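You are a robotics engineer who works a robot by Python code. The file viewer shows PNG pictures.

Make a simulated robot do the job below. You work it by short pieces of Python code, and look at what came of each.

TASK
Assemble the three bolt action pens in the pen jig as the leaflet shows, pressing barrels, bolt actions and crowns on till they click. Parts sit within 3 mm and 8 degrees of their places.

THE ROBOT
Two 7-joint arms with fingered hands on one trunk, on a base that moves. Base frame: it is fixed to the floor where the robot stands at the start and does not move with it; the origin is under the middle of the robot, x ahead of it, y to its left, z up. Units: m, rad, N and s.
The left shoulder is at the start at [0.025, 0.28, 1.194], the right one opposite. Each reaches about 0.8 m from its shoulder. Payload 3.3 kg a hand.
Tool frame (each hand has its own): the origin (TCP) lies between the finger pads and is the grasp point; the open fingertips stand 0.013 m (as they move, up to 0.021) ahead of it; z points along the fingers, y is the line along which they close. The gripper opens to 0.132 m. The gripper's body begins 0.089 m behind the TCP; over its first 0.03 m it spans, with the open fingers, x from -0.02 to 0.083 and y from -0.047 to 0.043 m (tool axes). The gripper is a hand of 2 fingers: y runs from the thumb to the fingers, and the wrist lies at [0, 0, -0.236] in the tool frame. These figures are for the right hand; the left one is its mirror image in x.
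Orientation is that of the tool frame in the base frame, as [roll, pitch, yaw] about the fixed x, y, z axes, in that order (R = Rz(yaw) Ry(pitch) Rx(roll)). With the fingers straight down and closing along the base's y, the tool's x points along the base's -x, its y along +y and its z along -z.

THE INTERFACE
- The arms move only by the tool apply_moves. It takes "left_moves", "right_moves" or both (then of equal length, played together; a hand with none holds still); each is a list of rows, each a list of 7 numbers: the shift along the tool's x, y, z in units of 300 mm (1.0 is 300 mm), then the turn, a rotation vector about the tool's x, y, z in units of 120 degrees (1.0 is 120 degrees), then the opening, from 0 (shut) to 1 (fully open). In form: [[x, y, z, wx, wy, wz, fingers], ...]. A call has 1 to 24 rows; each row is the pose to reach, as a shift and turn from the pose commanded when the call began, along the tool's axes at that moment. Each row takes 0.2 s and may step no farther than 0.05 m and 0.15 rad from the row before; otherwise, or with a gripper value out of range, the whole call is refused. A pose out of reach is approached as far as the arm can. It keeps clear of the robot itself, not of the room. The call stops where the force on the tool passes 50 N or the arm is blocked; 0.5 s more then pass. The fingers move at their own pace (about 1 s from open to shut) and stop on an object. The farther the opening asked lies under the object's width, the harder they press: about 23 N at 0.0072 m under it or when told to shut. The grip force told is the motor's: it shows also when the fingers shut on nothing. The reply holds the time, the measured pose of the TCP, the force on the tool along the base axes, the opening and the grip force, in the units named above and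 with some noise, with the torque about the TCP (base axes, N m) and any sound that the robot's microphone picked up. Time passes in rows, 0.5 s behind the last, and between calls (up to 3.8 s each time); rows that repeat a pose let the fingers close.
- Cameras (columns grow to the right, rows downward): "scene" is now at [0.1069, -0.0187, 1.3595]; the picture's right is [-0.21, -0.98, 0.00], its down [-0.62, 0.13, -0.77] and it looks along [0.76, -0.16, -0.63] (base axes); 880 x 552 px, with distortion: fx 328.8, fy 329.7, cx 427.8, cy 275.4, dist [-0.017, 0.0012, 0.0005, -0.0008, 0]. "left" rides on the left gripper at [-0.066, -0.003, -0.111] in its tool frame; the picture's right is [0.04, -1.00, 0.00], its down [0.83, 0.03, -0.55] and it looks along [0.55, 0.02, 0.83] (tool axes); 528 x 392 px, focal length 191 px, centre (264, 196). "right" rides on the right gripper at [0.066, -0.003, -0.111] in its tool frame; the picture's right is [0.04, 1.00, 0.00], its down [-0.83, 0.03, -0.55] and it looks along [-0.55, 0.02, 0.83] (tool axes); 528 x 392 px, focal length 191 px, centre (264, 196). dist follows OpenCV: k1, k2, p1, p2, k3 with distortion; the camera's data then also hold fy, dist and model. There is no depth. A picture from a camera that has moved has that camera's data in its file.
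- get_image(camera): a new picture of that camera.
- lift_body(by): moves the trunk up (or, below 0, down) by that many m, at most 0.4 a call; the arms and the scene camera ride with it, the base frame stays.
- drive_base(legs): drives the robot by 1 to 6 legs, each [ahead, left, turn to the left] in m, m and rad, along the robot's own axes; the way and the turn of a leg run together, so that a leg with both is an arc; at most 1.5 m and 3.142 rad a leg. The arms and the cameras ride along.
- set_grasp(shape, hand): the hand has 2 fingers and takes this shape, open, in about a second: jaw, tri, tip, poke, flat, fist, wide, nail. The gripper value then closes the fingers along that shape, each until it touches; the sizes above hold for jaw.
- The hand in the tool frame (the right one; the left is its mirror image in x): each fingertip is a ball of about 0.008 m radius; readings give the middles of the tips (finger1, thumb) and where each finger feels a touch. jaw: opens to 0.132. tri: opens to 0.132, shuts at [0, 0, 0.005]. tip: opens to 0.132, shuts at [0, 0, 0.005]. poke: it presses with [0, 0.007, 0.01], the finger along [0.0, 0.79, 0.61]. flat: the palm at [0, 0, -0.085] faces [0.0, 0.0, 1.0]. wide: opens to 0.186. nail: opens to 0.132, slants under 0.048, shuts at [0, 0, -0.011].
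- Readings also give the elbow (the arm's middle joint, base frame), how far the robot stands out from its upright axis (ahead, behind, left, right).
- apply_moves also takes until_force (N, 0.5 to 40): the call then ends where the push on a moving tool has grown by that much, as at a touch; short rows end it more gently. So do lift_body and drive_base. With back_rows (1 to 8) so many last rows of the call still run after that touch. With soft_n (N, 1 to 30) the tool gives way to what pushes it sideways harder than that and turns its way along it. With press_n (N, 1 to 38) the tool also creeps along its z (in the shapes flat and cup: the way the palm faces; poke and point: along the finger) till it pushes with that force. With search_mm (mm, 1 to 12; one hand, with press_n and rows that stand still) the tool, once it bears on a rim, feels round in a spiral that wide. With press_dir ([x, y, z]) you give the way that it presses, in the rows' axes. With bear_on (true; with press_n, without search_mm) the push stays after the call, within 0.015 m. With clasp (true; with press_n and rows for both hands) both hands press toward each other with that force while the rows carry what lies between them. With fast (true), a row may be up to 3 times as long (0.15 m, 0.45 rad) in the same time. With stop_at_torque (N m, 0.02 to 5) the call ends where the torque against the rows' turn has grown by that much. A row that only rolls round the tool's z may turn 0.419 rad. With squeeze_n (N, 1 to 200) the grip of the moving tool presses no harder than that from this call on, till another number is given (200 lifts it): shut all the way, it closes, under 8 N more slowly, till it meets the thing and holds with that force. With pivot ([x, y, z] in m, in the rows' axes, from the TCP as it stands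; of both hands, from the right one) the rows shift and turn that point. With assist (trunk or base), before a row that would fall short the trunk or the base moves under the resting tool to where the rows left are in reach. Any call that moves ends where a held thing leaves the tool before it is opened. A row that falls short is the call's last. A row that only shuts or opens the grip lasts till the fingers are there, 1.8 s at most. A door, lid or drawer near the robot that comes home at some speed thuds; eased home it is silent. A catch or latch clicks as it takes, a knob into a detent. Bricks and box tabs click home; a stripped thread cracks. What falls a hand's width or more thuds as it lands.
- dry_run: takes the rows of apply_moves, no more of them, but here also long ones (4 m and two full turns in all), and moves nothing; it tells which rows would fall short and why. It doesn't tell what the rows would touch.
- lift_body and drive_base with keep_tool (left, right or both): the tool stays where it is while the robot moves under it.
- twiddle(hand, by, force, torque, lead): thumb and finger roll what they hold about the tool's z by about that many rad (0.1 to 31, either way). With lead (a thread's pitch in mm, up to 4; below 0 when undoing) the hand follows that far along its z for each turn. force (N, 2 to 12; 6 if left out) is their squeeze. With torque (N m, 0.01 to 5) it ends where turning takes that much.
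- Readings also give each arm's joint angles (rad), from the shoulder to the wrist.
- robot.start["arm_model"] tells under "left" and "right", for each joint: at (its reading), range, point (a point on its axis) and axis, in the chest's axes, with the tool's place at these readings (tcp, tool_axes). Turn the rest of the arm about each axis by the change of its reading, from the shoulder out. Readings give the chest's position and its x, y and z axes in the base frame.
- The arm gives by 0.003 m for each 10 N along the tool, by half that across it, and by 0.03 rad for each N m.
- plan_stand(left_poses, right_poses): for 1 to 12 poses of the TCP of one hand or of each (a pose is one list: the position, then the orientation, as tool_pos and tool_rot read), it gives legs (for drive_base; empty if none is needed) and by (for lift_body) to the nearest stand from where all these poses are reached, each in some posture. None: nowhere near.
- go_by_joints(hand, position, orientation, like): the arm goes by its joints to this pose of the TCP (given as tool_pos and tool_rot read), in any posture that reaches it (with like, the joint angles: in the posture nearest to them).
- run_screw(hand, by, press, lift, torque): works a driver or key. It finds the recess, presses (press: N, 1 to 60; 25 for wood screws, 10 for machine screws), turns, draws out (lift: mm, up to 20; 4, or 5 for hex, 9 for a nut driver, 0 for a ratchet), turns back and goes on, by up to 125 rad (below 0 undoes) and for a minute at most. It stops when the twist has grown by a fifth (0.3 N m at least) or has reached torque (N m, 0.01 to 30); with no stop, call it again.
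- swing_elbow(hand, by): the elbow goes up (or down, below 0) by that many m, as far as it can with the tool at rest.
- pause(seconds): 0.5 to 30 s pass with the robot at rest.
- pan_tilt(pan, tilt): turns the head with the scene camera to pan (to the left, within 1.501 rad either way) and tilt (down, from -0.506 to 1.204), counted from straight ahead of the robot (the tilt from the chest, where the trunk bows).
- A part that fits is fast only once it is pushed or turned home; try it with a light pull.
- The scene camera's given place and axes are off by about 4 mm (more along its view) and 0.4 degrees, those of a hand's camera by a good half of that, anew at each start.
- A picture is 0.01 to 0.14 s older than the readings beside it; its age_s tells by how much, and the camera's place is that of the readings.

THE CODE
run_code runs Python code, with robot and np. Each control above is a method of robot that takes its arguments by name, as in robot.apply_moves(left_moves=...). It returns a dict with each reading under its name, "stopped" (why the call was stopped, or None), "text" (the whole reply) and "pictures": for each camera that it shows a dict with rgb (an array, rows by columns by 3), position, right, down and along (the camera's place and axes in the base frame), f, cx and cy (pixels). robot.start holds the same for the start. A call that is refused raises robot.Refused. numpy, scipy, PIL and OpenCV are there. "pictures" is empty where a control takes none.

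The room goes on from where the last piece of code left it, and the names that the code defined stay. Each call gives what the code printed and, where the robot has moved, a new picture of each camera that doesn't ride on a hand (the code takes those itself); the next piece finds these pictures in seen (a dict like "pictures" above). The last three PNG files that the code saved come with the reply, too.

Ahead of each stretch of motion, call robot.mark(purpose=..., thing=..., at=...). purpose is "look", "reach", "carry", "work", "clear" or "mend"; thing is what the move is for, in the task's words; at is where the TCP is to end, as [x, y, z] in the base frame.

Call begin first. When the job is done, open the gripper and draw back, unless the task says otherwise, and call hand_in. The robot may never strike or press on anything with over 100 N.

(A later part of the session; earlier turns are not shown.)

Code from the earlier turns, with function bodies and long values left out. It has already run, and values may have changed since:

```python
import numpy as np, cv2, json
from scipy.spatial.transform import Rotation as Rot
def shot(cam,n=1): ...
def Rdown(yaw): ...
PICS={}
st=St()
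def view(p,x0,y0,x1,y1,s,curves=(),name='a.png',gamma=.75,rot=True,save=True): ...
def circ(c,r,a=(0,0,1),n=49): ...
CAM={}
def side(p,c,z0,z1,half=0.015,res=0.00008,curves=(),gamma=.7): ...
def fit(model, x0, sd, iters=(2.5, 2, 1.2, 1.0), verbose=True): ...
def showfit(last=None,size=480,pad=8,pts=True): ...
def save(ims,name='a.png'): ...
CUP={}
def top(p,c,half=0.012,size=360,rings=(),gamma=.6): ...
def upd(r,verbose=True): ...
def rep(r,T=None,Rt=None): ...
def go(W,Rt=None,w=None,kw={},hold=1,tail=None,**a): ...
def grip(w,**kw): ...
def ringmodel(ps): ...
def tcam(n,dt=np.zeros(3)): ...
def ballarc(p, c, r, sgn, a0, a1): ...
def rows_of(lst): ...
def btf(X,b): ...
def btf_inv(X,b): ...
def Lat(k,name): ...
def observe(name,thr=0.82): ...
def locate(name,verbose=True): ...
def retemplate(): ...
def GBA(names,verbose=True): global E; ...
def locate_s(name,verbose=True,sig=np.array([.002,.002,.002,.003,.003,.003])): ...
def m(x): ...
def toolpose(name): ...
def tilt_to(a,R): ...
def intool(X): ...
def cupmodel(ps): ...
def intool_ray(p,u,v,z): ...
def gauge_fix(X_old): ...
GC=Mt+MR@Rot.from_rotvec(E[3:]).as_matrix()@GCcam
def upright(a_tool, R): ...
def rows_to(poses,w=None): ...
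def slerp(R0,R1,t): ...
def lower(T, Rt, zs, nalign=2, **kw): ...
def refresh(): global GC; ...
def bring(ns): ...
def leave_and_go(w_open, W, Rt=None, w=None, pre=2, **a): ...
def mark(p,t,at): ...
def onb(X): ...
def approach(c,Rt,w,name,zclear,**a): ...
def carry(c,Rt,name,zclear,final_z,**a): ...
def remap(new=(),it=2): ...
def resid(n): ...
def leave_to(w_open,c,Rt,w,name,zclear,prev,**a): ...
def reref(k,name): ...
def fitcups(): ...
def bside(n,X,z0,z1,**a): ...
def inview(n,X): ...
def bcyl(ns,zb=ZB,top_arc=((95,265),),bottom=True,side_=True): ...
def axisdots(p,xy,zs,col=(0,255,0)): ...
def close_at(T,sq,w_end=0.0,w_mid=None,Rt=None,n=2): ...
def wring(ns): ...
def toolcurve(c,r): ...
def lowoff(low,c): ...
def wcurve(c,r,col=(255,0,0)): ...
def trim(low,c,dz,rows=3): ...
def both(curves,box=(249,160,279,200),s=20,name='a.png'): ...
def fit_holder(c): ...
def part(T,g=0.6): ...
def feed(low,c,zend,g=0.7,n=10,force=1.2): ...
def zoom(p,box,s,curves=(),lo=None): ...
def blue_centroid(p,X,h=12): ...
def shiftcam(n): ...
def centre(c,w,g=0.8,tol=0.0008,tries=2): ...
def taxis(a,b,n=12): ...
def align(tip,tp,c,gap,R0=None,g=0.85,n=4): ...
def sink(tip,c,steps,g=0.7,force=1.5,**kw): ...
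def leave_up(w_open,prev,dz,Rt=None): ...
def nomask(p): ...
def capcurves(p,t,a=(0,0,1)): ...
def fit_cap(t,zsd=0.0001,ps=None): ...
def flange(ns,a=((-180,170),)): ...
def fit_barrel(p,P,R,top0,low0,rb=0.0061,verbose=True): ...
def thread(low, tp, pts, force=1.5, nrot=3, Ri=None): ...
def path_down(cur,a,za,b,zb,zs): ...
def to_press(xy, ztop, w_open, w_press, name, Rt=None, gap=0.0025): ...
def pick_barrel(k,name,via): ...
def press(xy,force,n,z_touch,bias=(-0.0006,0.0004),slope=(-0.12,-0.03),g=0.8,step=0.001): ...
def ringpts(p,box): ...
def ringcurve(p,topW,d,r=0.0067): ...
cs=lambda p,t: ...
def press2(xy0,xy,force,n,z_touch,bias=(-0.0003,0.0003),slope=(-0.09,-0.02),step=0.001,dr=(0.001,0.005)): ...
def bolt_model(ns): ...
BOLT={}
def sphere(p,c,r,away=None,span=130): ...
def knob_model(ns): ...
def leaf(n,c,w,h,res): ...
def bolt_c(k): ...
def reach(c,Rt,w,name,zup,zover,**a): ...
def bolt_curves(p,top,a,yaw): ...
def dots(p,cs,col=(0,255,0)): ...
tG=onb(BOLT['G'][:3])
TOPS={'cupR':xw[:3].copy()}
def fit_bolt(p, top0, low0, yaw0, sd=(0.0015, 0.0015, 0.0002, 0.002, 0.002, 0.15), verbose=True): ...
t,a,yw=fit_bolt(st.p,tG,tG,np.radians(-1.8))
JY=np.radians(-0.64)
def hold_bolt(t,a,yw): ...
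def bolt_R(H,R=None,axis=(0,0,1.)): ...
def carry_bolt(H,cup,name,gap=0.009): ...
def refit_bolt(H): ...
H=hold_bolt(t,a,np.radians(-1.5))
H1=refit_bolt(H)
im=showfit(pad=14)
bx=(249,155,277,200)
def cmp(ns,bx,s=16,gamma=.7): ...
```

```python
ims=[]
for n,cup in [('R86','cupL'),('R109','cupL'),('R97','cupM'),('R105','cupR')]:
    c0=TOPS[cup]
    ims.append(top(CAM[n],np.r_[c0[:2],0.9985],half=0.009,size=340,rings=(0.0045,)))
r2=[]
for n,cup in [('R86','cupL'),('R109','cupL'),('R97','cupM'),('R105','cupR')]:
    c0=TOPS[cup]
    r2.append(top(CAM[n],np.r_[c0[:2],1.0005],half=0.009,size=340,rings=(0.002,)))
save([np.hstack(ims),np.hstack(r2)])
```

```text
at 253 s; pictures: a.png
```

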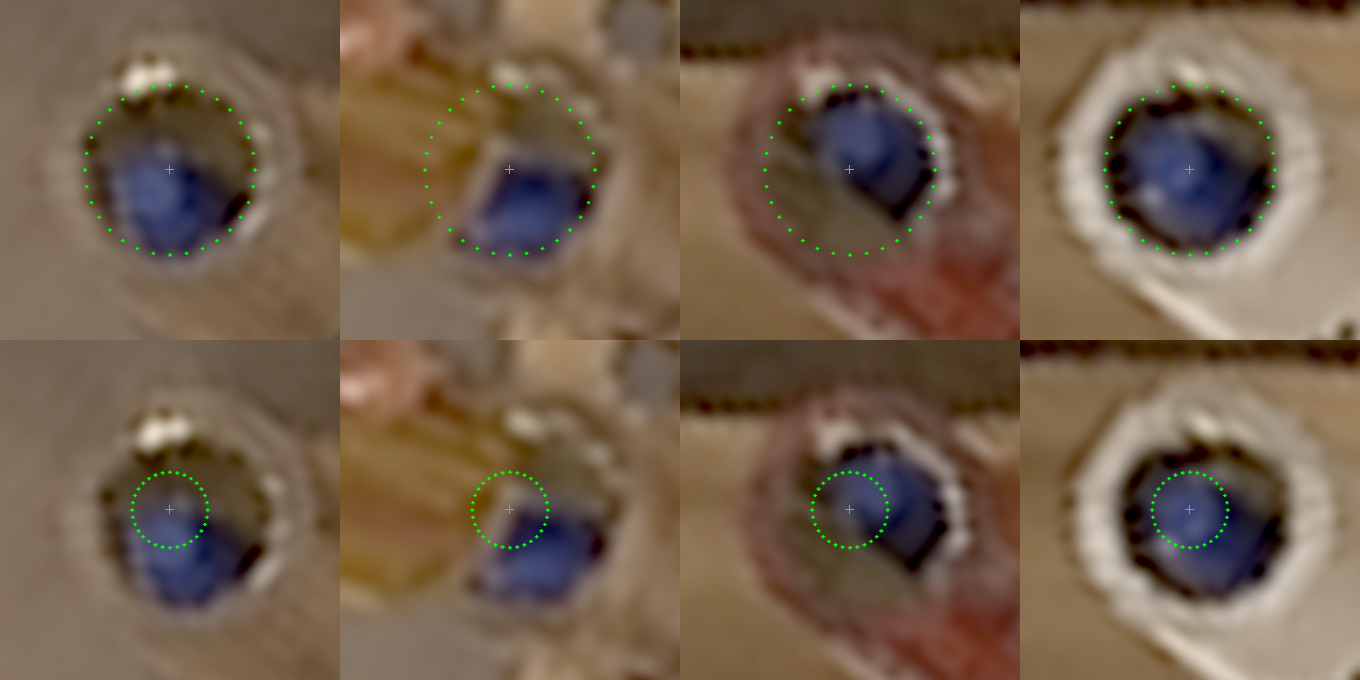

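```python
def move_bolt(H,pts,force=None,nrot=3,Ri=None,extra={}):
    Ri=bolt_R(H) if Ri is None else Ri; low=H['t']-H['a']*0.0458; poses=[]
    for i,X in enumerate(pts):
        R=slerp(st.R,Ri,min(1,(i+1)/nrot)); poses.append((np.array(X)-R@low,R))
    kw=dict(extra)
    if force: kw['until_force']=force
    r=robot.apply_moves(right_moves=rows_to(poses),**kw); upd(r); rep(r,poses[-1][0],Ri)
    print('spigot end',((st.P+st.R@low)*1000).round(2)); return r
def spig(H): return st.P+st.R@(H['t']-H['a']*0.0458)
H=H1; cur=spig(H); aim=np.r_[TOPS['cupL'][:2]+[-0.0006,0.0001],1.0018]
r=move_bolt(H,[cur+(aim-cur)*np.array([min(1,t*1.4)]*2+[t]) for t in (0.3,0.6,0.85,1,1)])
H1=refit_bolt(H); print('aim',aim*1000)
both(dots(st.p,[circ(TOPS['cupL'],0.0045,n=20),circ(TOPS['cupL'],0.0063,n=20)]),box=(244,135,284,205),s=12)
```

```text
R110 t=254.2 lm=16 P=[ 748.17  -53.45 1045.66] err=[ 0.64 -0.48  0.86] rerr=[ 6.9  3.7 -4.6]
   read-vis=[-0.2 -0.  -1.9] F=[0.0, -0.3, -0.9] w=0.0083 g=3.8 tips=[[-0.0002, 0.0135, 0.0045], [-0.0007, -0.012, 0.005]]
   right_touch [[0.0001, 0.0067, 0.005], [0.0001, -0.0063, 0.0051]]
spigot end [ 747.86  -52.47 1002.66]
top [ 747.83  -52.82 1048.49] low [ 747.85  -52.44 1008.99] lean deg [-0.03 -0.54] yaw -0.7
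in tool top [-0.53  0.58 -2.82] axis [-0.005  0.014 -1.   ] spigot end [ 747.85  -52.38 1002.7 ]
aim [ 747.379  -52.287 1001.8  ]
at 254 s; pictures: scene, a.png
```

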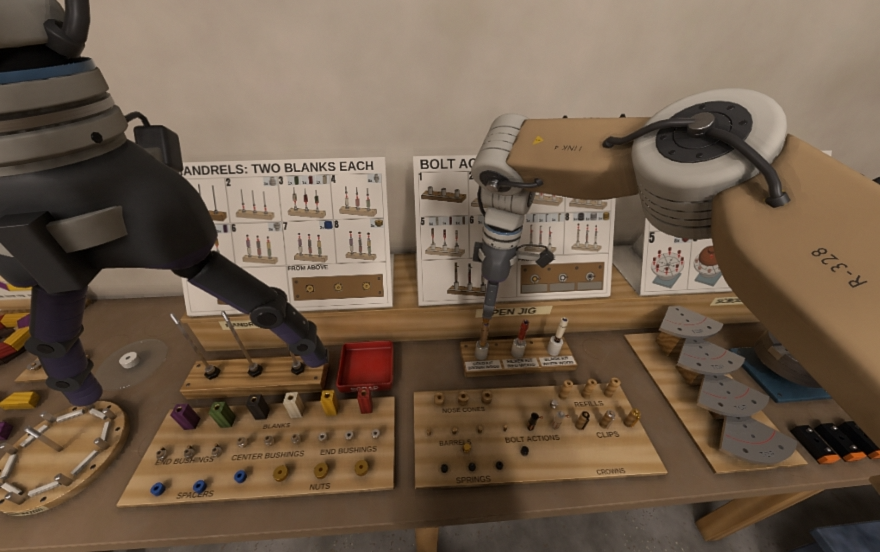

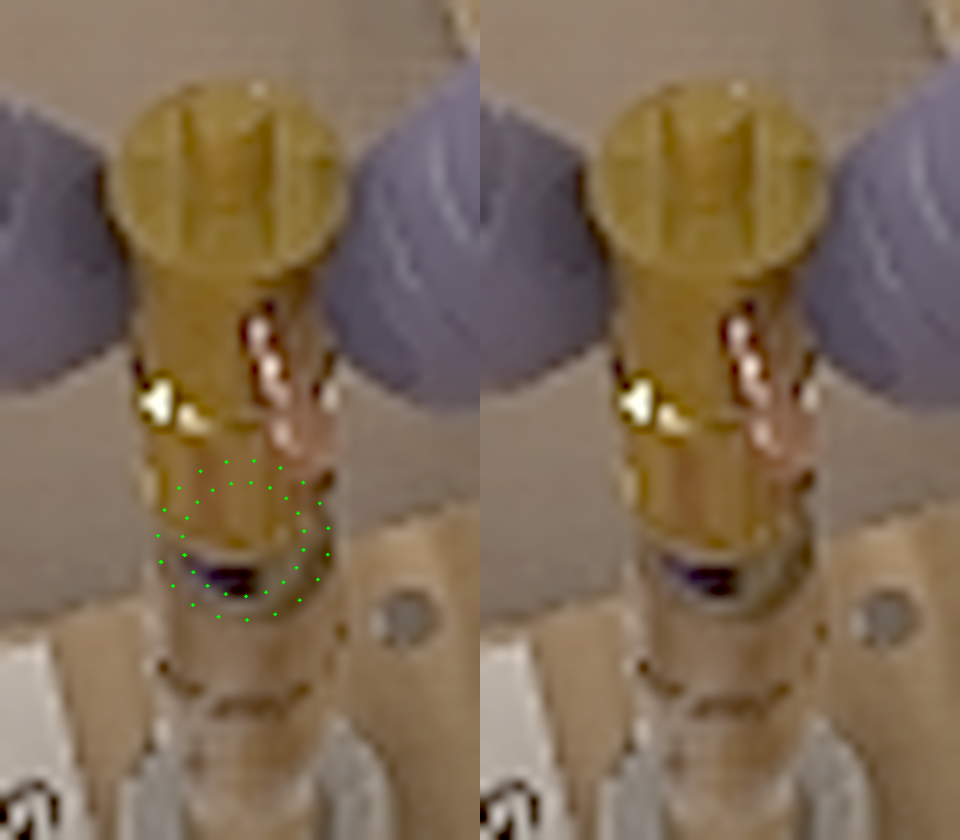

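```python
H=H1; b=TOPS['cupL'][:2]; a0=b+[-0.0005,0]
pts=[np.r_[a0,1.0018],np.r_[a0,1.0008],np.r_[a0,0.9998],np.r_[a0*0.7+b*0.3,0.999],np.r_[a0*0.4+b*0.6,0.998]]+[np.r_[a0*0.3+b*0.7,z] for z in np.arange(0.997,0.9905,-0.001)]
r=move_bolt(H,pts,force=3,Ri=st.R.copy())
H1=refit_bolt(H)
both(dots(st.p,[circ(TOPS['cupL'],0.0045,n=20),circ(TOPS['cupL'],0.0063,n=20)]),box=(244,135,284,205),s=12)
```

```text
R111 landmarks 17 rms px 0.136 d [-1.06  1.4   0.79 -0.59  0.15 -0.41]
R111 t=257.1 lm=17 P=[ 747.44  -53.37 1036.49] err=[-0.71  0.08  2.53] rerr=[ 0.1 -0.2 -0.2]
   read-vis=[-0.4 -1.2 -2. ] F=[-0.3, 0.0, -1.1] w=0.0073 g=3.2 tips=[[0.0002, 0.0135, 0.006], [-0.0007, -0.012, 0.005]]
   right_touch [[0.0003, 0.0075, 0.0065], [0.0009, -0.0054, 0.0055]]
   heard: snap | stopped in row 12 (right hand): the force on the tool changed by as much as was asked; the commanded pose now lies on the row's line, as far along as the tool got
spigot end [747.12 -52.3  993.53]
top [ 746.42  -52.53 1039.35] low [747.6  -52.4  999.85] lean deg [-1.71 -0.18] yaw 0.7
in tool top [-0.51  1.29 -2.83] axis [-0.001  0.044 -0.999] spigot end [747.79 -52.38 993.57]
at 257 s; pictures: scene, a.png
```

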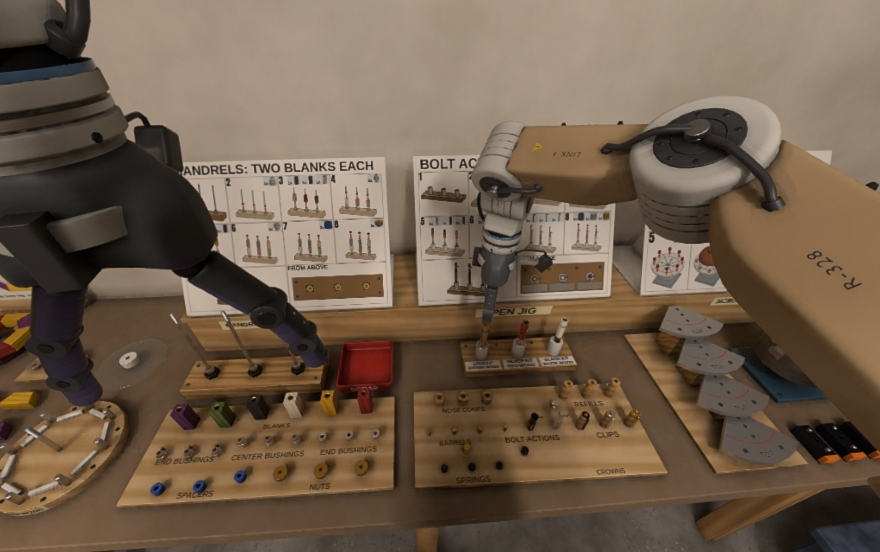

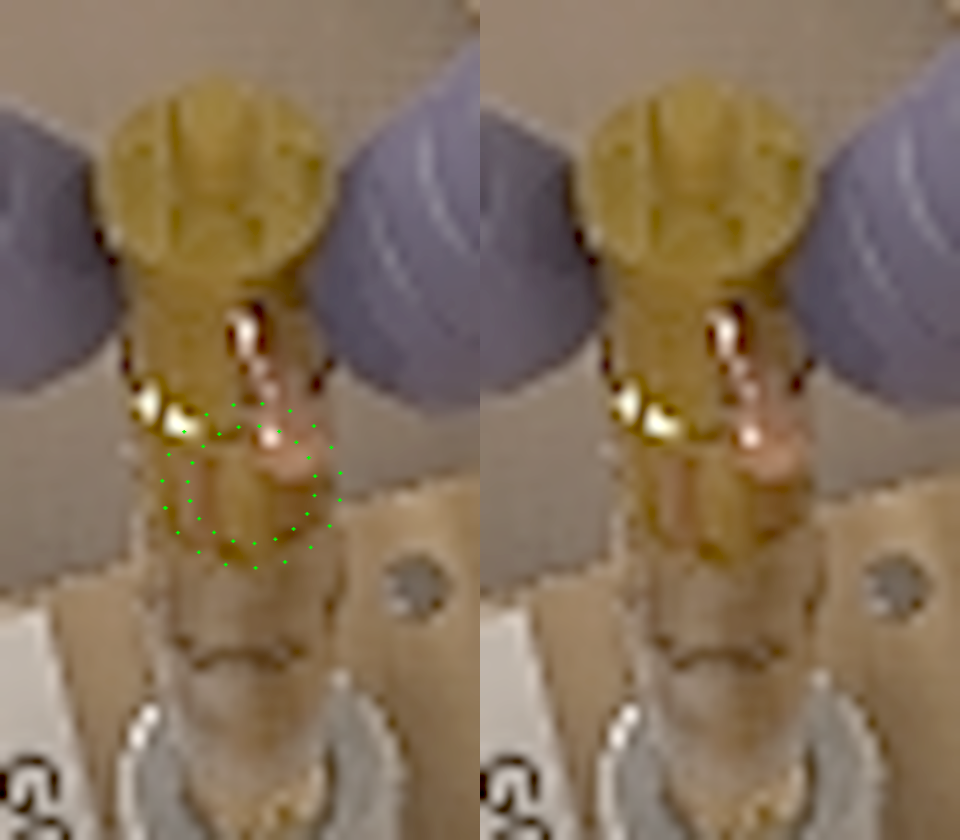

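```python
t=st.P+st.R@H1['t']; a=st.R@H1['a']
t2_,a2_,y2_=fit_bolt(st.p,t,t-a*0.0395,0.0,sd=(.002,.002,.003,.002,.002,.1)); im=showfit(pad=6)
c0=CUP['cupL']
ims=[side(CAM[n],c0,0.93,1.06,half=0.013,res=0.00018) for n in ['R109','R110','R111']]
PICS['S111']=shot('scene',3); ps=locate_s('S111')
ims.append(side(ps,c0,0.93,1.06,half=0.013,res=0.00018))
save(np.hstack(ims),'b.png'); save(im)
```

```text
top [ 746.33  -52.83 1039.87] low [ 747.52  -52.61 1000.37] lean deg [-1.72 -0.32] yaw 0.7
S111 27 rms 0.17 [-1.48  1.33  0.48  1.98 -0.16 -0.75]
at 257 s; pictures: b.png, a.png
```

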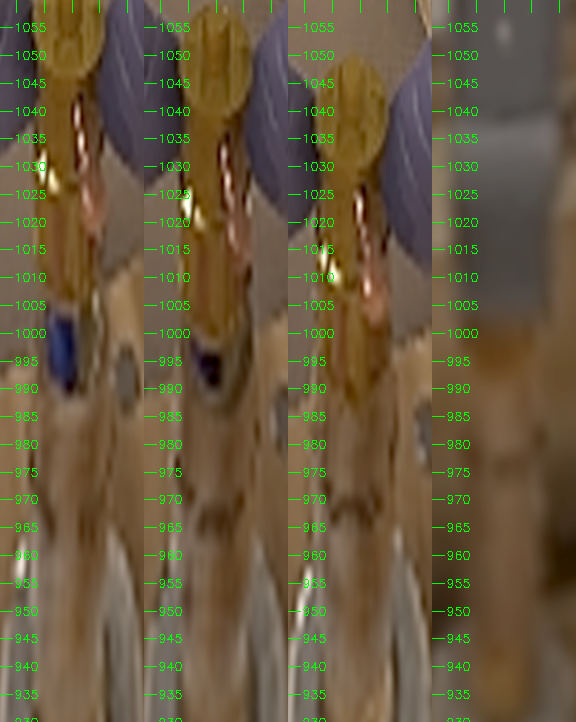

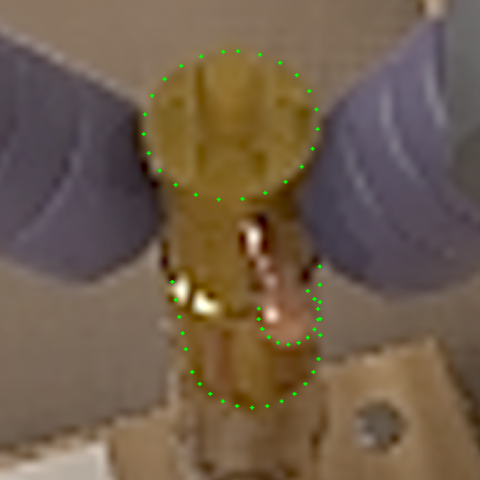

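```python
mark('work','gold bolt action',st.P+[0,0,0.004])
H=H1; P_=st.P.copy()
r=robot.apply_moves(right_moves=rows_to([(P_+[0.0005,0,0.002],st.R),(P_+[0.0008,0,0.004],st.R),(P_+[0.0008,0,0.004],st.R)])); upd(r); rep(r)
H1=refit_bolt(H)
save(np.hstack([view(CAM[n],244,125,284,205,11,save=False,gamma=.6) for n in ['R110','R111',st.name]]))
```

```text
R112 t=257.9 lm=16 P=[ 748.83  -53.59 1040.33]
   read-vis=[-0.  -1.7 -1.9] F=[-0.2, 0.1, -0.9] w=0.0073 g=4.0 tips=[[0.0002, 0.0135, 0.006], [-0.0007, -0.012, 0.005]]
   right_touch [[-0.0001, 0.0081, 0.0064], [0.0002, -0.0057, 0.0046]]
top [ 747.93  -52.74 1043.22] low [ 748.19  -52.5  1003.72] lean deg [-0.38 -0.35] yaw 0.2
in tool top [-0.55  1.18 -2.87] axis [-0.007  0.021 -1.   ] spigot end [748.23 -52.46 997.42]
at 258 s; pictures: scene, a.png
```

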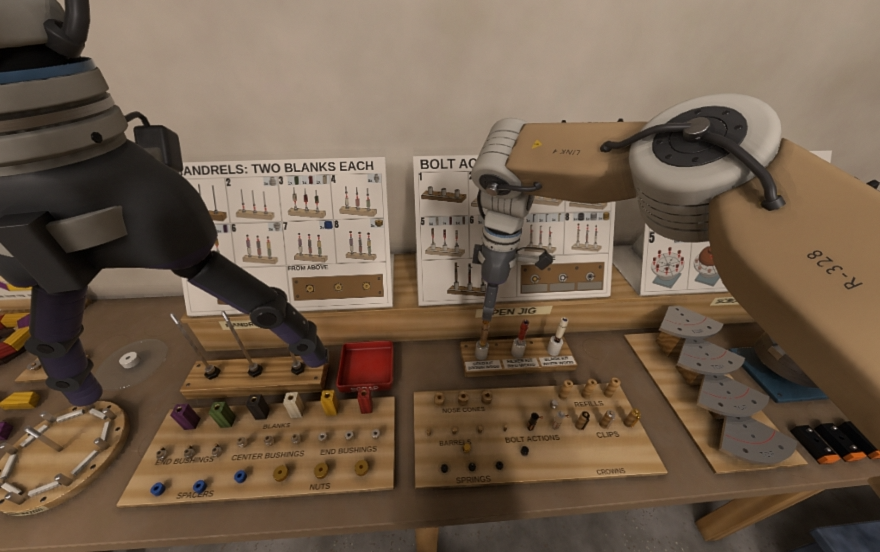

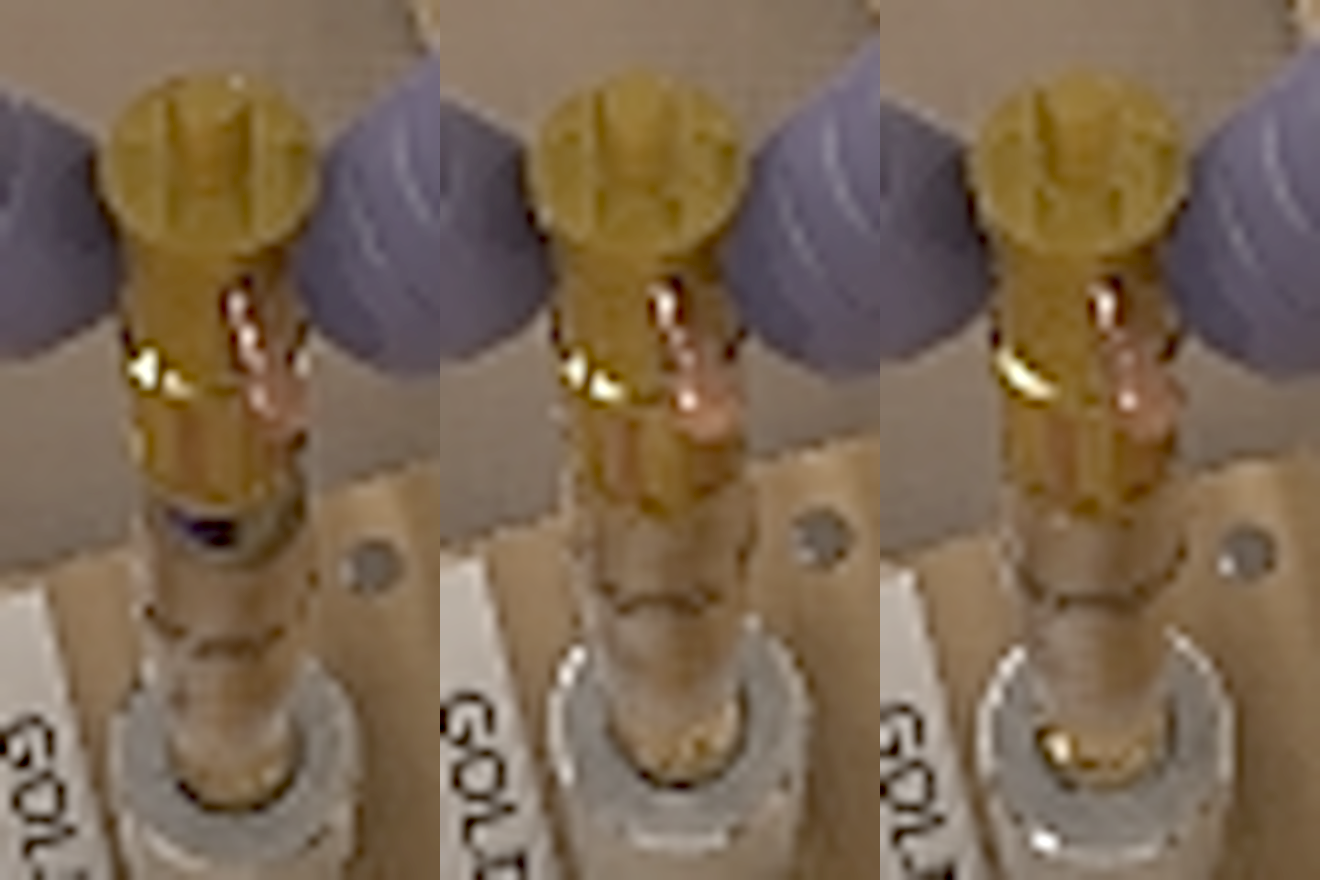

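```python
def seat(H,cup,ztop=1.038,g=0.8,force=1.5,over=0.001):
    t=st.P+st.R@H['t']; d=(CUP[cup][:2]-t[:2])*g; dz=t[2]-ztop+over; n=max(2,int(np.ceil(dz/0.001)))
    return lower(st.P[:2]+d,st.R.copy(),list(st.P[2]-np.linspace(0,dz,n+1)[1:])+[st.P[2]-dz],nalign=2,until_force=force)
H=H1; r=seat(H,'cupL')
H1=refit_bolt(H); print(CUP['cupL']*1000)
save(np.hstack([view(CAM[n],244,125,284,205,11,save=False,gamma=.6) for n in ['R111','R112',st.name]]))
```

```text
R113 t=259.9 lm=16 P=[ 748.03  -54.99 1036.05] err=[-0.61 -0.74  1.94] rerr=[0.  0.8 0.1]
   read-vis=[-0.2 -1.9 -1.6] F=[1.1, -0.2, 0.0] w=0.0073 g=4.6 tips=[[0.0002, 0.0135, 0.006], [-0.0007, -0.012, 0.005]]
   right_touch [[0.0, 0.0081, 0.006], [0.0004, -0.0048, 0.0051]]
   stopped in row 7 (right hand): the force on the tool changed by as much as was asked; the commanded pose now lies on the row's line, as far along as the tool got
top [ 747.11  -54.21 1038.98] low [747.37 -53.26 999.48] lean deg [-0.38 -1.38] yaw -0.4
in tool top [-0.48  1.17 -2.9 ] axis [ 0.011  0.016 -1.   ] spigot end [747.42 -53.11 993.19]
[747.6882 -53.5686 935.547   12.9482]
at 260 s; pictures: scene, a.png
```

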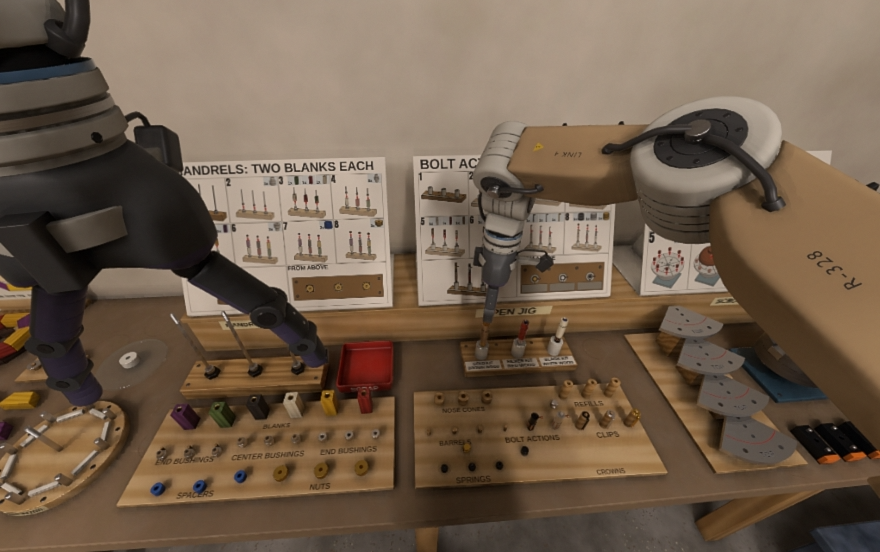

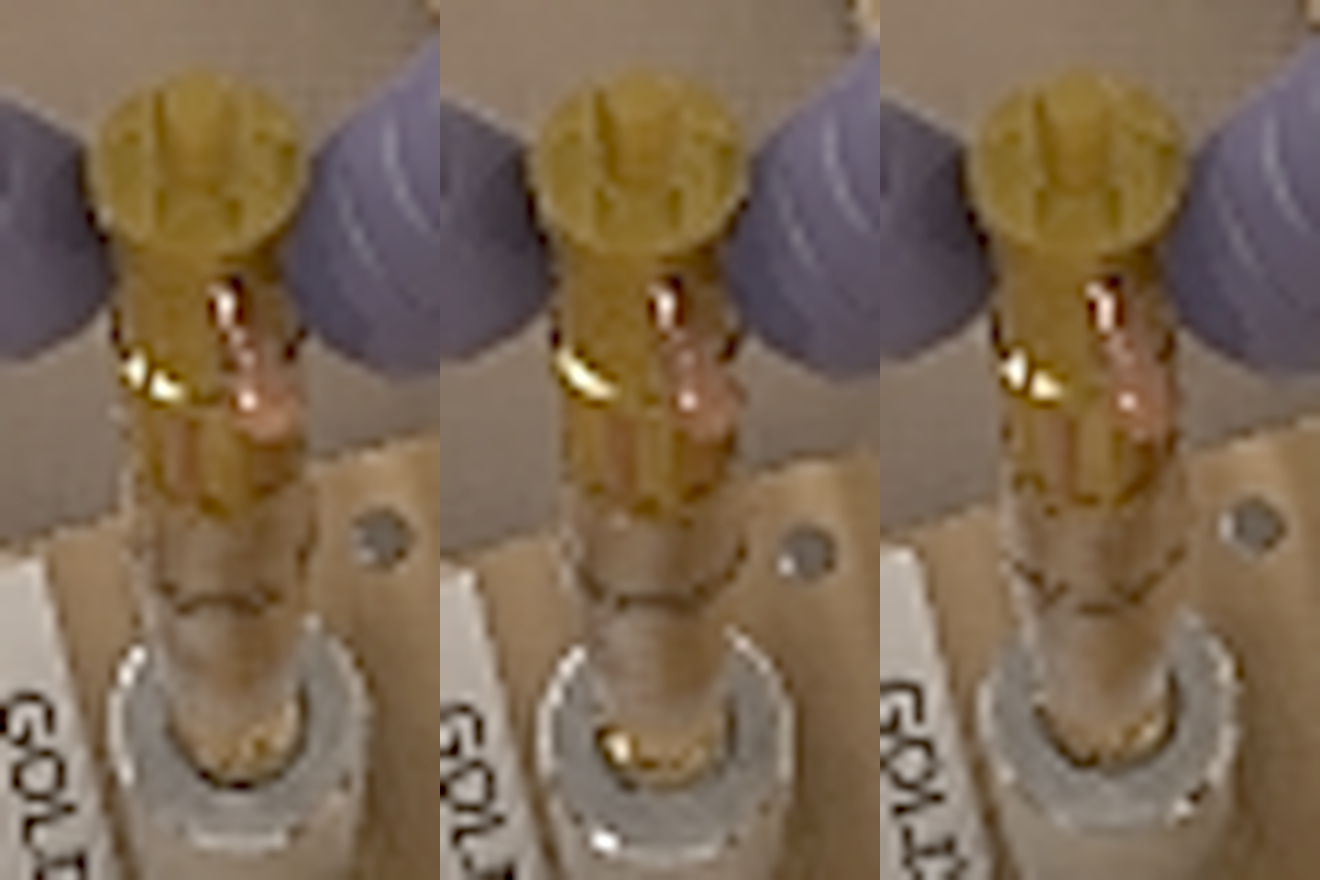

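```python
r=leave_up(0.025,'gold bolt action',0.024); aG=st.name
t,a,yw=fit_bolt(st.p,np.r_[CUP['cupL'][:2],1.0388],np.r_[CUP['cupL'][:2],1.0],JY,sd=(.003,.003,.0002,.002,.002,.1)); im1=showfit(pad=10)
PEN={'cupL':(t,a,yw)}
RB=Rdown(np.radians(67)); c=bolt_c('S')
r=reach(c,RB,0.025,'silver bolt action',st.P[2]+0.004,0.995,rot_span=(0.0,0.8))
print('offset',((intool(c)-GC)*1000).round(2))
tS=onb(BOLT['S'][:3]); fit_bolt(st.p,tS,tS,np.radians(-1.8)); print(tS*1000); save(np.hstack([im1,showfit(pad=14)]))
```

```text
R114 t=261.6 lm=16 P=[ 748.04  -54.85 1059.69] err=[ 0.01  0.14 -0.35]
   read-vis=[ 0.7 -0.9 -2. ] F=[-0.4, -0.2, 0.0] w=0.0227 g=0.1 tips=[[0.0002, 0.0195, 0.0061], [0.0005, -0.0209, 0.0052]]
top [ 747.99  -54.03 1038.84] low [747.13 -53.9  999.34] lean deg [ 1.25 -0.19] yaw -2.1
R115 landmarks 10 rms px 0.2 d [-0.22  0.27  0.07 -2.14  1.03  2.43]
R115 t=265.5 lm=10 P=[ 584.88 -157.16  935.97] err=[ 0.28 -0.14  1.46] rerr=[-2.  -1.8  3.9]
   read-vis=[ 0.7 -0.1 -2.2] F=[0.1, 0.1, 1.5] w=0.0227 g=0.0 tips=[[0.0002, 0.0195, 0.0061], [0.0005, -0.0209, 0.0052]]
   right_mean force [0.04, -0.07, -0.17]
offset [-0.03  0.33  1.46]
top [ 584.72 -157.25  936.54] low [ 585.37 -157.11  897.04] lean deg [-0.95 -0.21] yaw -0.4
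[ 584.9079 -157.247   936.5081]
at 266 s; pictures: scene, a.png
```

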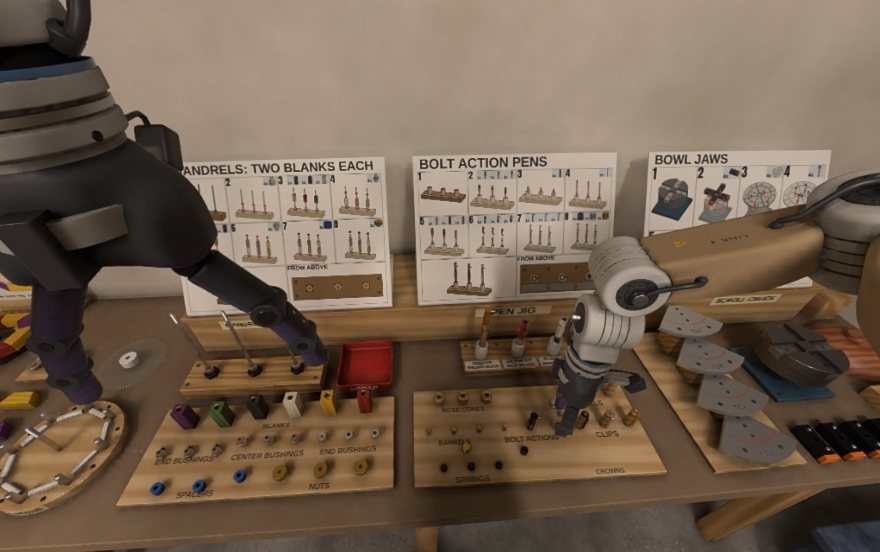

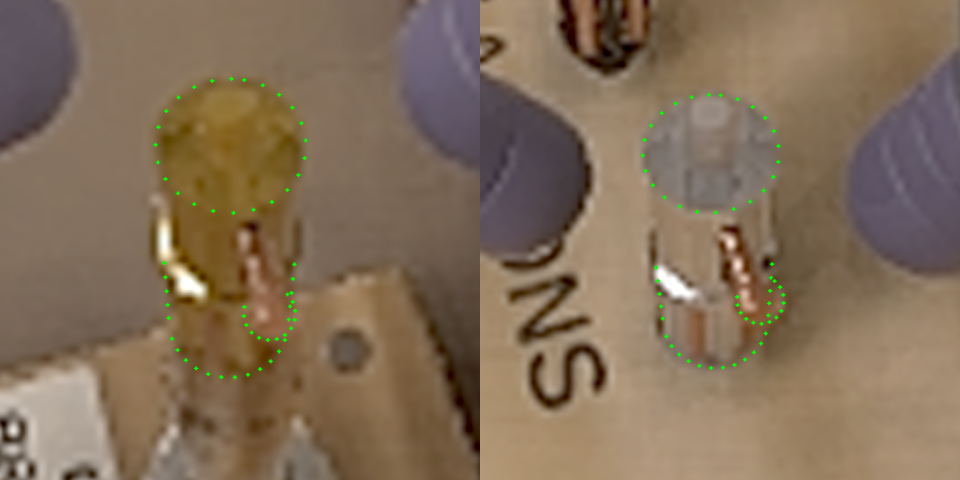

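```python
r=grip(0.0,squeeze_n=4)
t,a,yw=fit_bolt(st.p,tS,tS,np.radians(-1.8)); im1=showfit(pad=14)
H=hold_bolt(t,a,yw); print('in tool top',(H['t']*1000).round(2),'axis',H['a'].round(3))
ok=0.006<r['right_width']<0.0125 and np.hypot(*H['a'][:2])<0.06
if ok:
    r=carry_bolt(H,'cupM','silver bolt action')
    H1=refit_bolt(H); save(np.hstack([im1,showfit(pad=14)]))
    both(dots(st.p,[circ(TOPS['cupM'],0.0045,n=20),circ(TOPS['cupM'],0.0063,n=20)]),box=(244,135,284,205),s=12,name='b.png'); print(TOPS['cupM']*1000)
else: save(im1)
```

```text
R116 landmarks 11 rms px 0.224 d [-0.38  0.65  0.21 -1.22  1.37  2.99]
R116 t=266.8 lm=11 P=[ 585.27 -156.73  935.49]
   read-vis=[ 0.6 -0.4 -2.2] F=[0.4, 0.0, -0.3] w=0.0074 g=4.0 tips=[[0.0001, 0.0123, 0.0055], [0.0001, -0.0129, 0.0049]]
   right_mean force [-0.16, 0.22, 0.04]
   right_touch [[0.0005, 0.006, 0.0067], [-0.0005, -0.0057, 0.005]]
top [ 585.54 -157.02  936.63] low [ 584.72 -156.83  897.13] lean deg [ 1.19 -0.27] yaw -3.0
in tool top [ 0.16 -0.36 -1.14] axis [-0.001 -0.023 -1.   ]
R117 t=270.7 lm=20 P=[ 744.96 -132.87 1051.27] err=[-0.46 -0.9  -0.89] rerr=[-3.  -7.1 -2. ]
   read-vis=[ 0.2 -1.4 -2. ] F=[0.6, -0.1, -1.3] w=0.0073 g=4.0 tips=[[0.0001, 0.0123, 0.0055], [0.0001, -0.0129, 0.0049]]
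   right_mean force [0.15, -0.08, -0.31]
   right_touch [[-0.0004, 0.0064, 0.0057], [-0.0003, -0.006, 0.0052]]
top [ 745.14 -133.3  1052.46] low [ 745.77 -133.99 1012.96] lean deg [-0.92  1.  ] yaw -1.9
in tool top [ 0.34 -0.35 -1.18] axis [-0.012 -0.009 -1.   ] spigot end [ 745.87 -134.09 1006.67]
[ 745.6789 -132.2342  998.5   ]
at 271 s; pictures: scene, a.png, b.png
```

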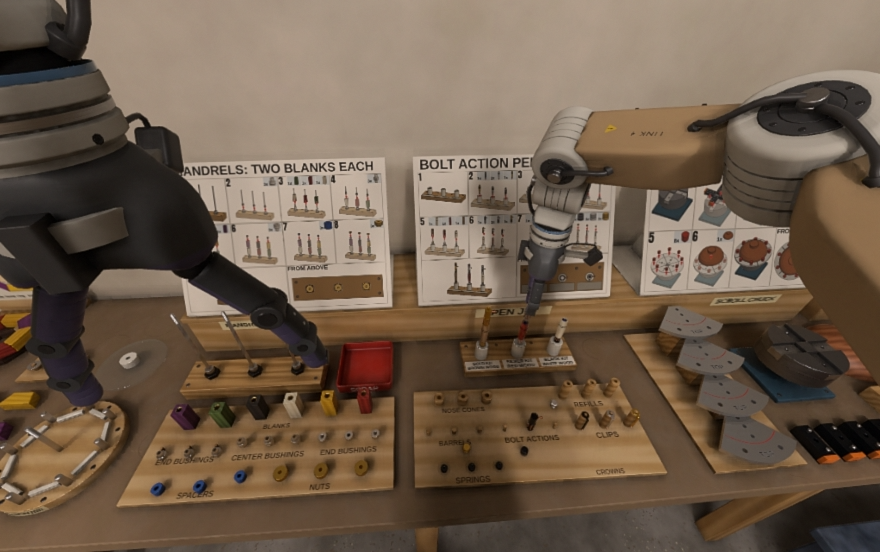

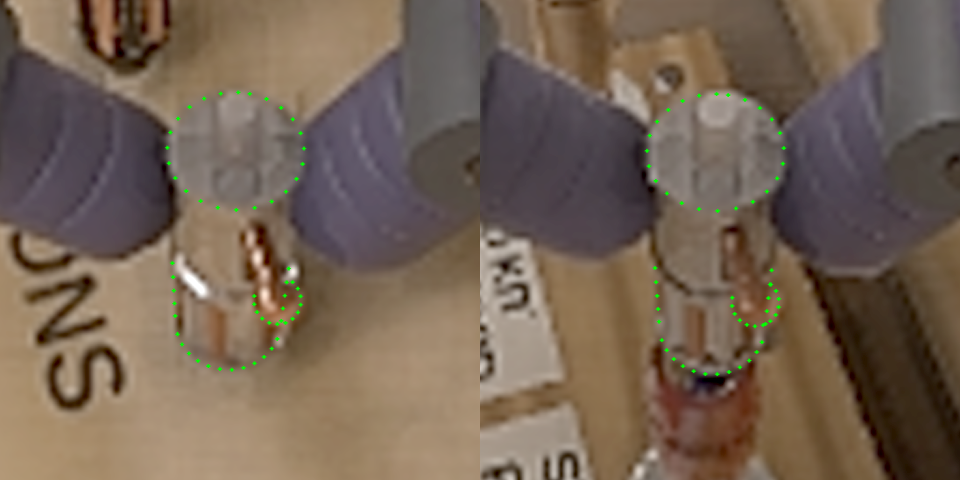

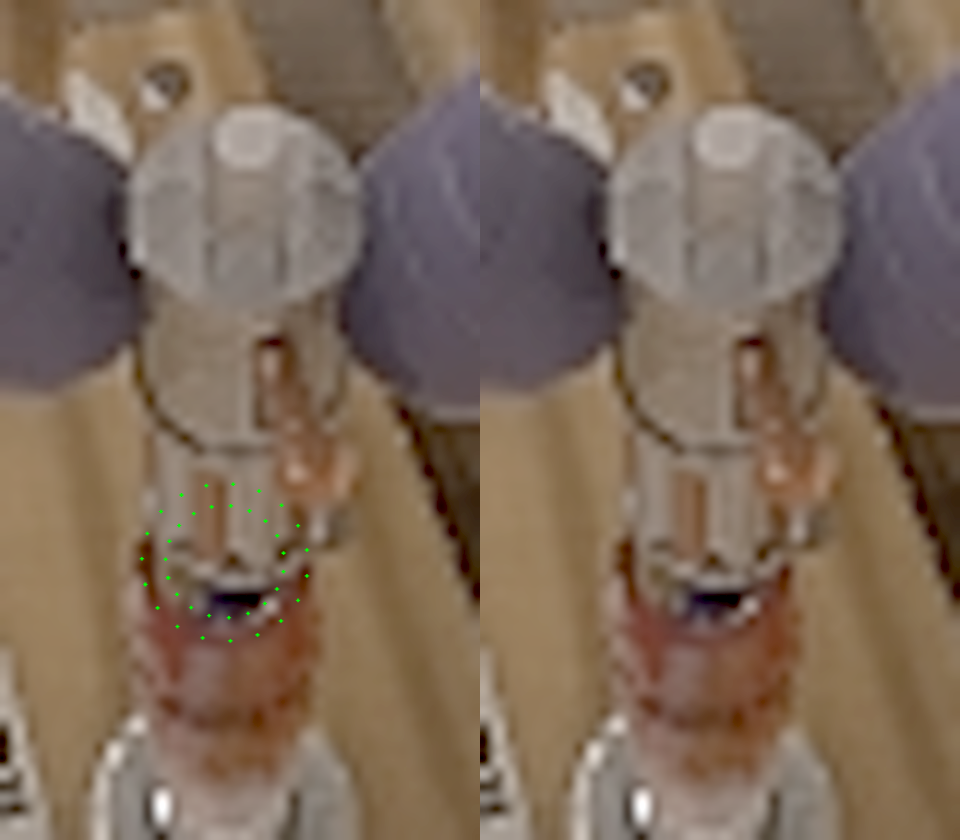

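```python
c0=TOPS['cupM']
ims=[top(CAM[n],c0,half=0.010,size=440,rings=(0.0045,0.0063),gamma=.7) for n in ['R97','R117']]
ims.append(top(CAM['R105'],TOPS['cupR'],half=0.010,size=440,rings=(0.0045,0.0063),gamma=.7))
save(np.hstack(ims),'b.png')
def cmp2(ns,bx,s=16):
    ims=[]
    for n in ns:
        im=zoom(CAM[n],bx,s).copy()
        for x_ in range(0,im.shape[1],s*4):
            for y_ in range(0,im.shape[0],s*4): cv2.circle(im,(x_,y_),2,(0,255,255),-1)
        ims.append(im)
    return np.hstack(ims)
save(cmp2(['R115','R116','R117'],(249,148,277,198)))
```

```text
at 271 s; pictures: b.png, a.png
```

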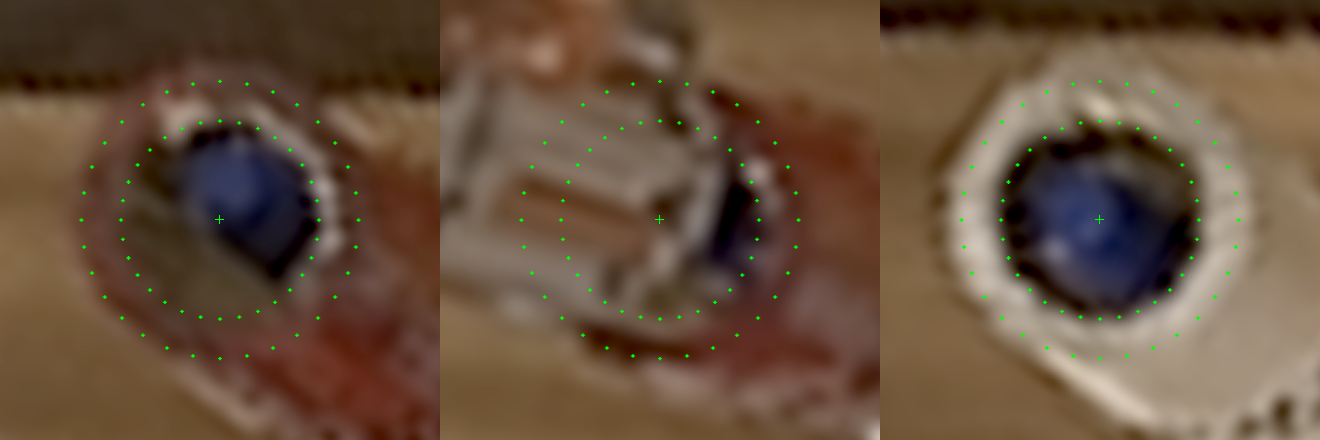

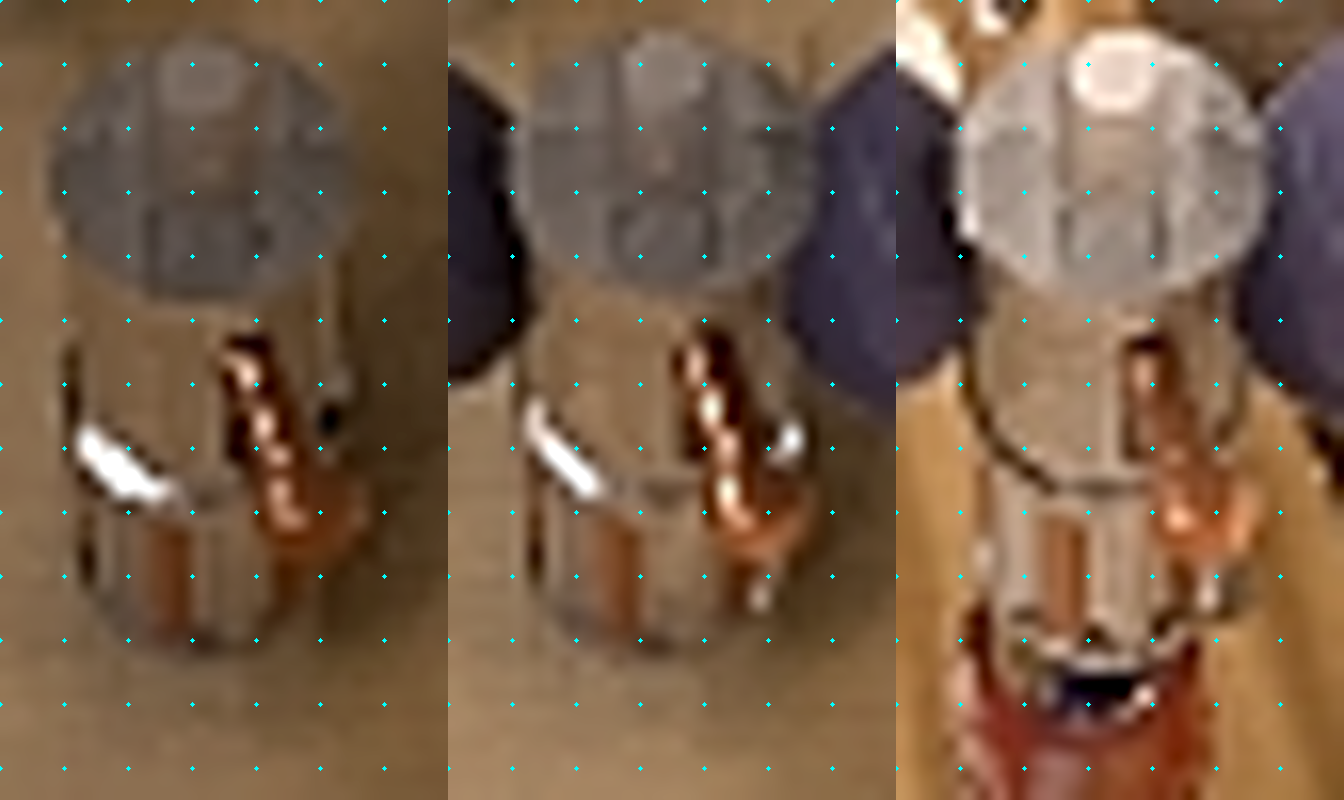

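```python
H=dict(H1); H['t']=np.array([0.00025,-0.00035,-0.00116]); l_=np.array([0.00015,0.00035,-0.00116+0.0458]); H['a']=(H['t']-l_)/np.linalg.norm(H['t']-l_)
cur=spig(H); print(cur*1000); aim=np.r_[TOPS['cupM'][:2]+[0.0003,-0.0004],1.0020]
r=move_bolt(H,[cur+(aim-cur)*np.array([min(1,t*1.4)*0.9]*2+[t]) for t in (0.3,0.6,0.85,1,1)])
H1=refit_bolt(H); print('aim',aim*1000)
both(dots(st.p,[circ(TOPS['cupM'],0.0045,n=20),circ(TOPS['cupM'],0.0063,n=20)]),box=(244,135,284,205),s=12)
```

```text
[ 745.8698 -133.3202 1006.6408]
R118 t=272.0 lm=18 P=[ 745.64 -132.28 1046.97] err=[-0.09  0.08  0.34] rerr=[1.  6.1 0.1]
   read-vis=[-1.  -0.9 -2.6] F=[0.0, 0.7, 0.1] w=0.0073 g=4.7 tips=[[0.0001, 0.0123, 0.0055], [0.0001, -0.0129, 0.0049]]
   right_touch [[0.0002, 0.0064, 0.006], [-0.0005, -0.0053, 0.0041]]
spigot end [ 745.6  -132.58 1002.34]
top [ 745.88 -132.72 1048.15] low [ 745.92 -133.23 1008.65] lean deg [-0.07  0.74] yaw -1.4
in tool top [ 0.34 -0.38 -1.17] axis [-0.009 -0.004 -1.   ] spigot end [ 745.93 -133.31 1002.36]
aim [ 745.9789 -132.6342 1002.    ]
at 272 s; pictures: scene, a.png
```

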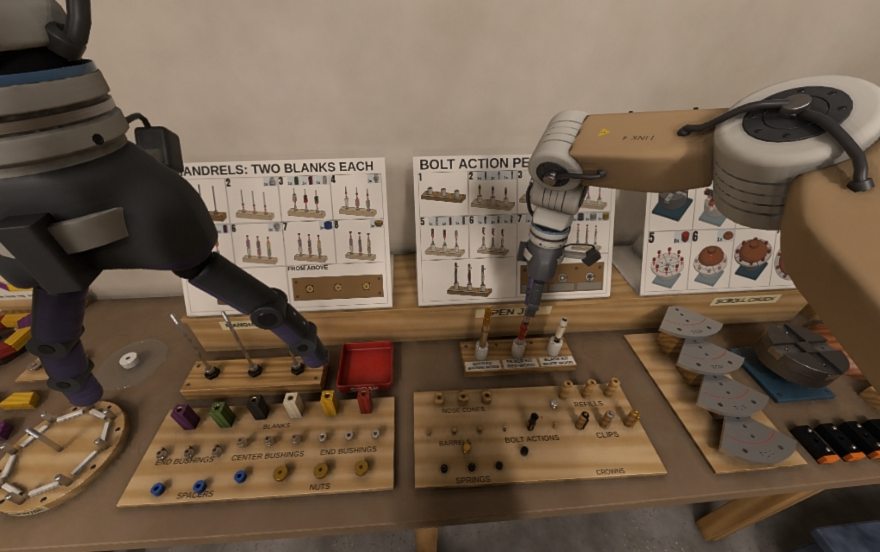

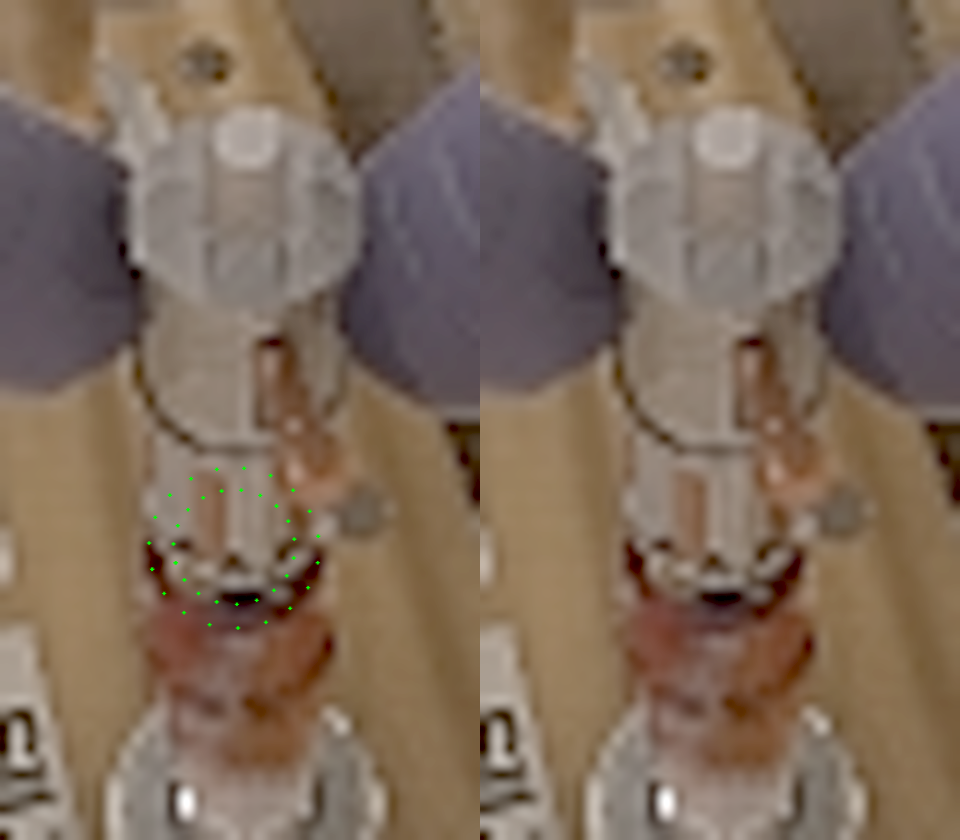

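```python
def push_bolt(H,b,a0,force=3.5,zend=0.9905):
    pts=[np.r_[a0,1.0015],np.r_[a0,1.0006],np.r_[a0,0.9998],np.r_[a0*0.7+b*0.3,0.999],np.r_[a0*0.4+b*0.6,0.998]]+[np.r_[a0*0.2+b*0.8,z] for z in np.arange(0.997,zend,-0.001)]
    return move_bolt(H,pts,force=force,Ri=st.R.copy())
b=TOPS['cupM'][:2]
mark('work','silver bolt action',st.P-[0,0,0.009])
r=push_bolt(H,b+[0.0001,0.0001],b+[0.0002,-0.0002])
H1=refit_bolt(H)
save(np.hstack([view(CAM[n],244,125,284,205,11,save=False,gamma=.6) for n in ['R118',st.name]]))
```

```text
R119 t=275.1 lm=15 P=[ 746.55 -131.86 1037.85] err=[0.71 0.04 2.21] rerr=[-0.2  0.   0.5]
   read-vis=[-0.  -1.6 -1.3] F=[-0.2, -0.1, -1.3] w=0.0073 g=3.8 tips=[[0.0001, 0.0123, 0.0055], [0.0001, -0.0129, 0.0049]]
   right_touch [[-0.0002, 0.0062, 0.0064], [0.0005, -0.0048, 0.004]]
   heard: snap | stopped in row 12 (right hand): the force on the tool changed by as much as was asked; the commanded pose now lies on the row's line, as far along as the tool got
spigot end [ 746.5  -132.17  993.21]
top [ 746.68 -132.24 1039.05] low [ 746.65 -132.76  999.55] lean deg [0.05 0.76] yaw -1.0
in tool top [ 0.32 -0.26 -1.2 ] axis [-0.009 -0.006 -1.   ] spigot end [ 746.64 -132.85  993.25]
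at 275 s; pictures: scene, a.png
```

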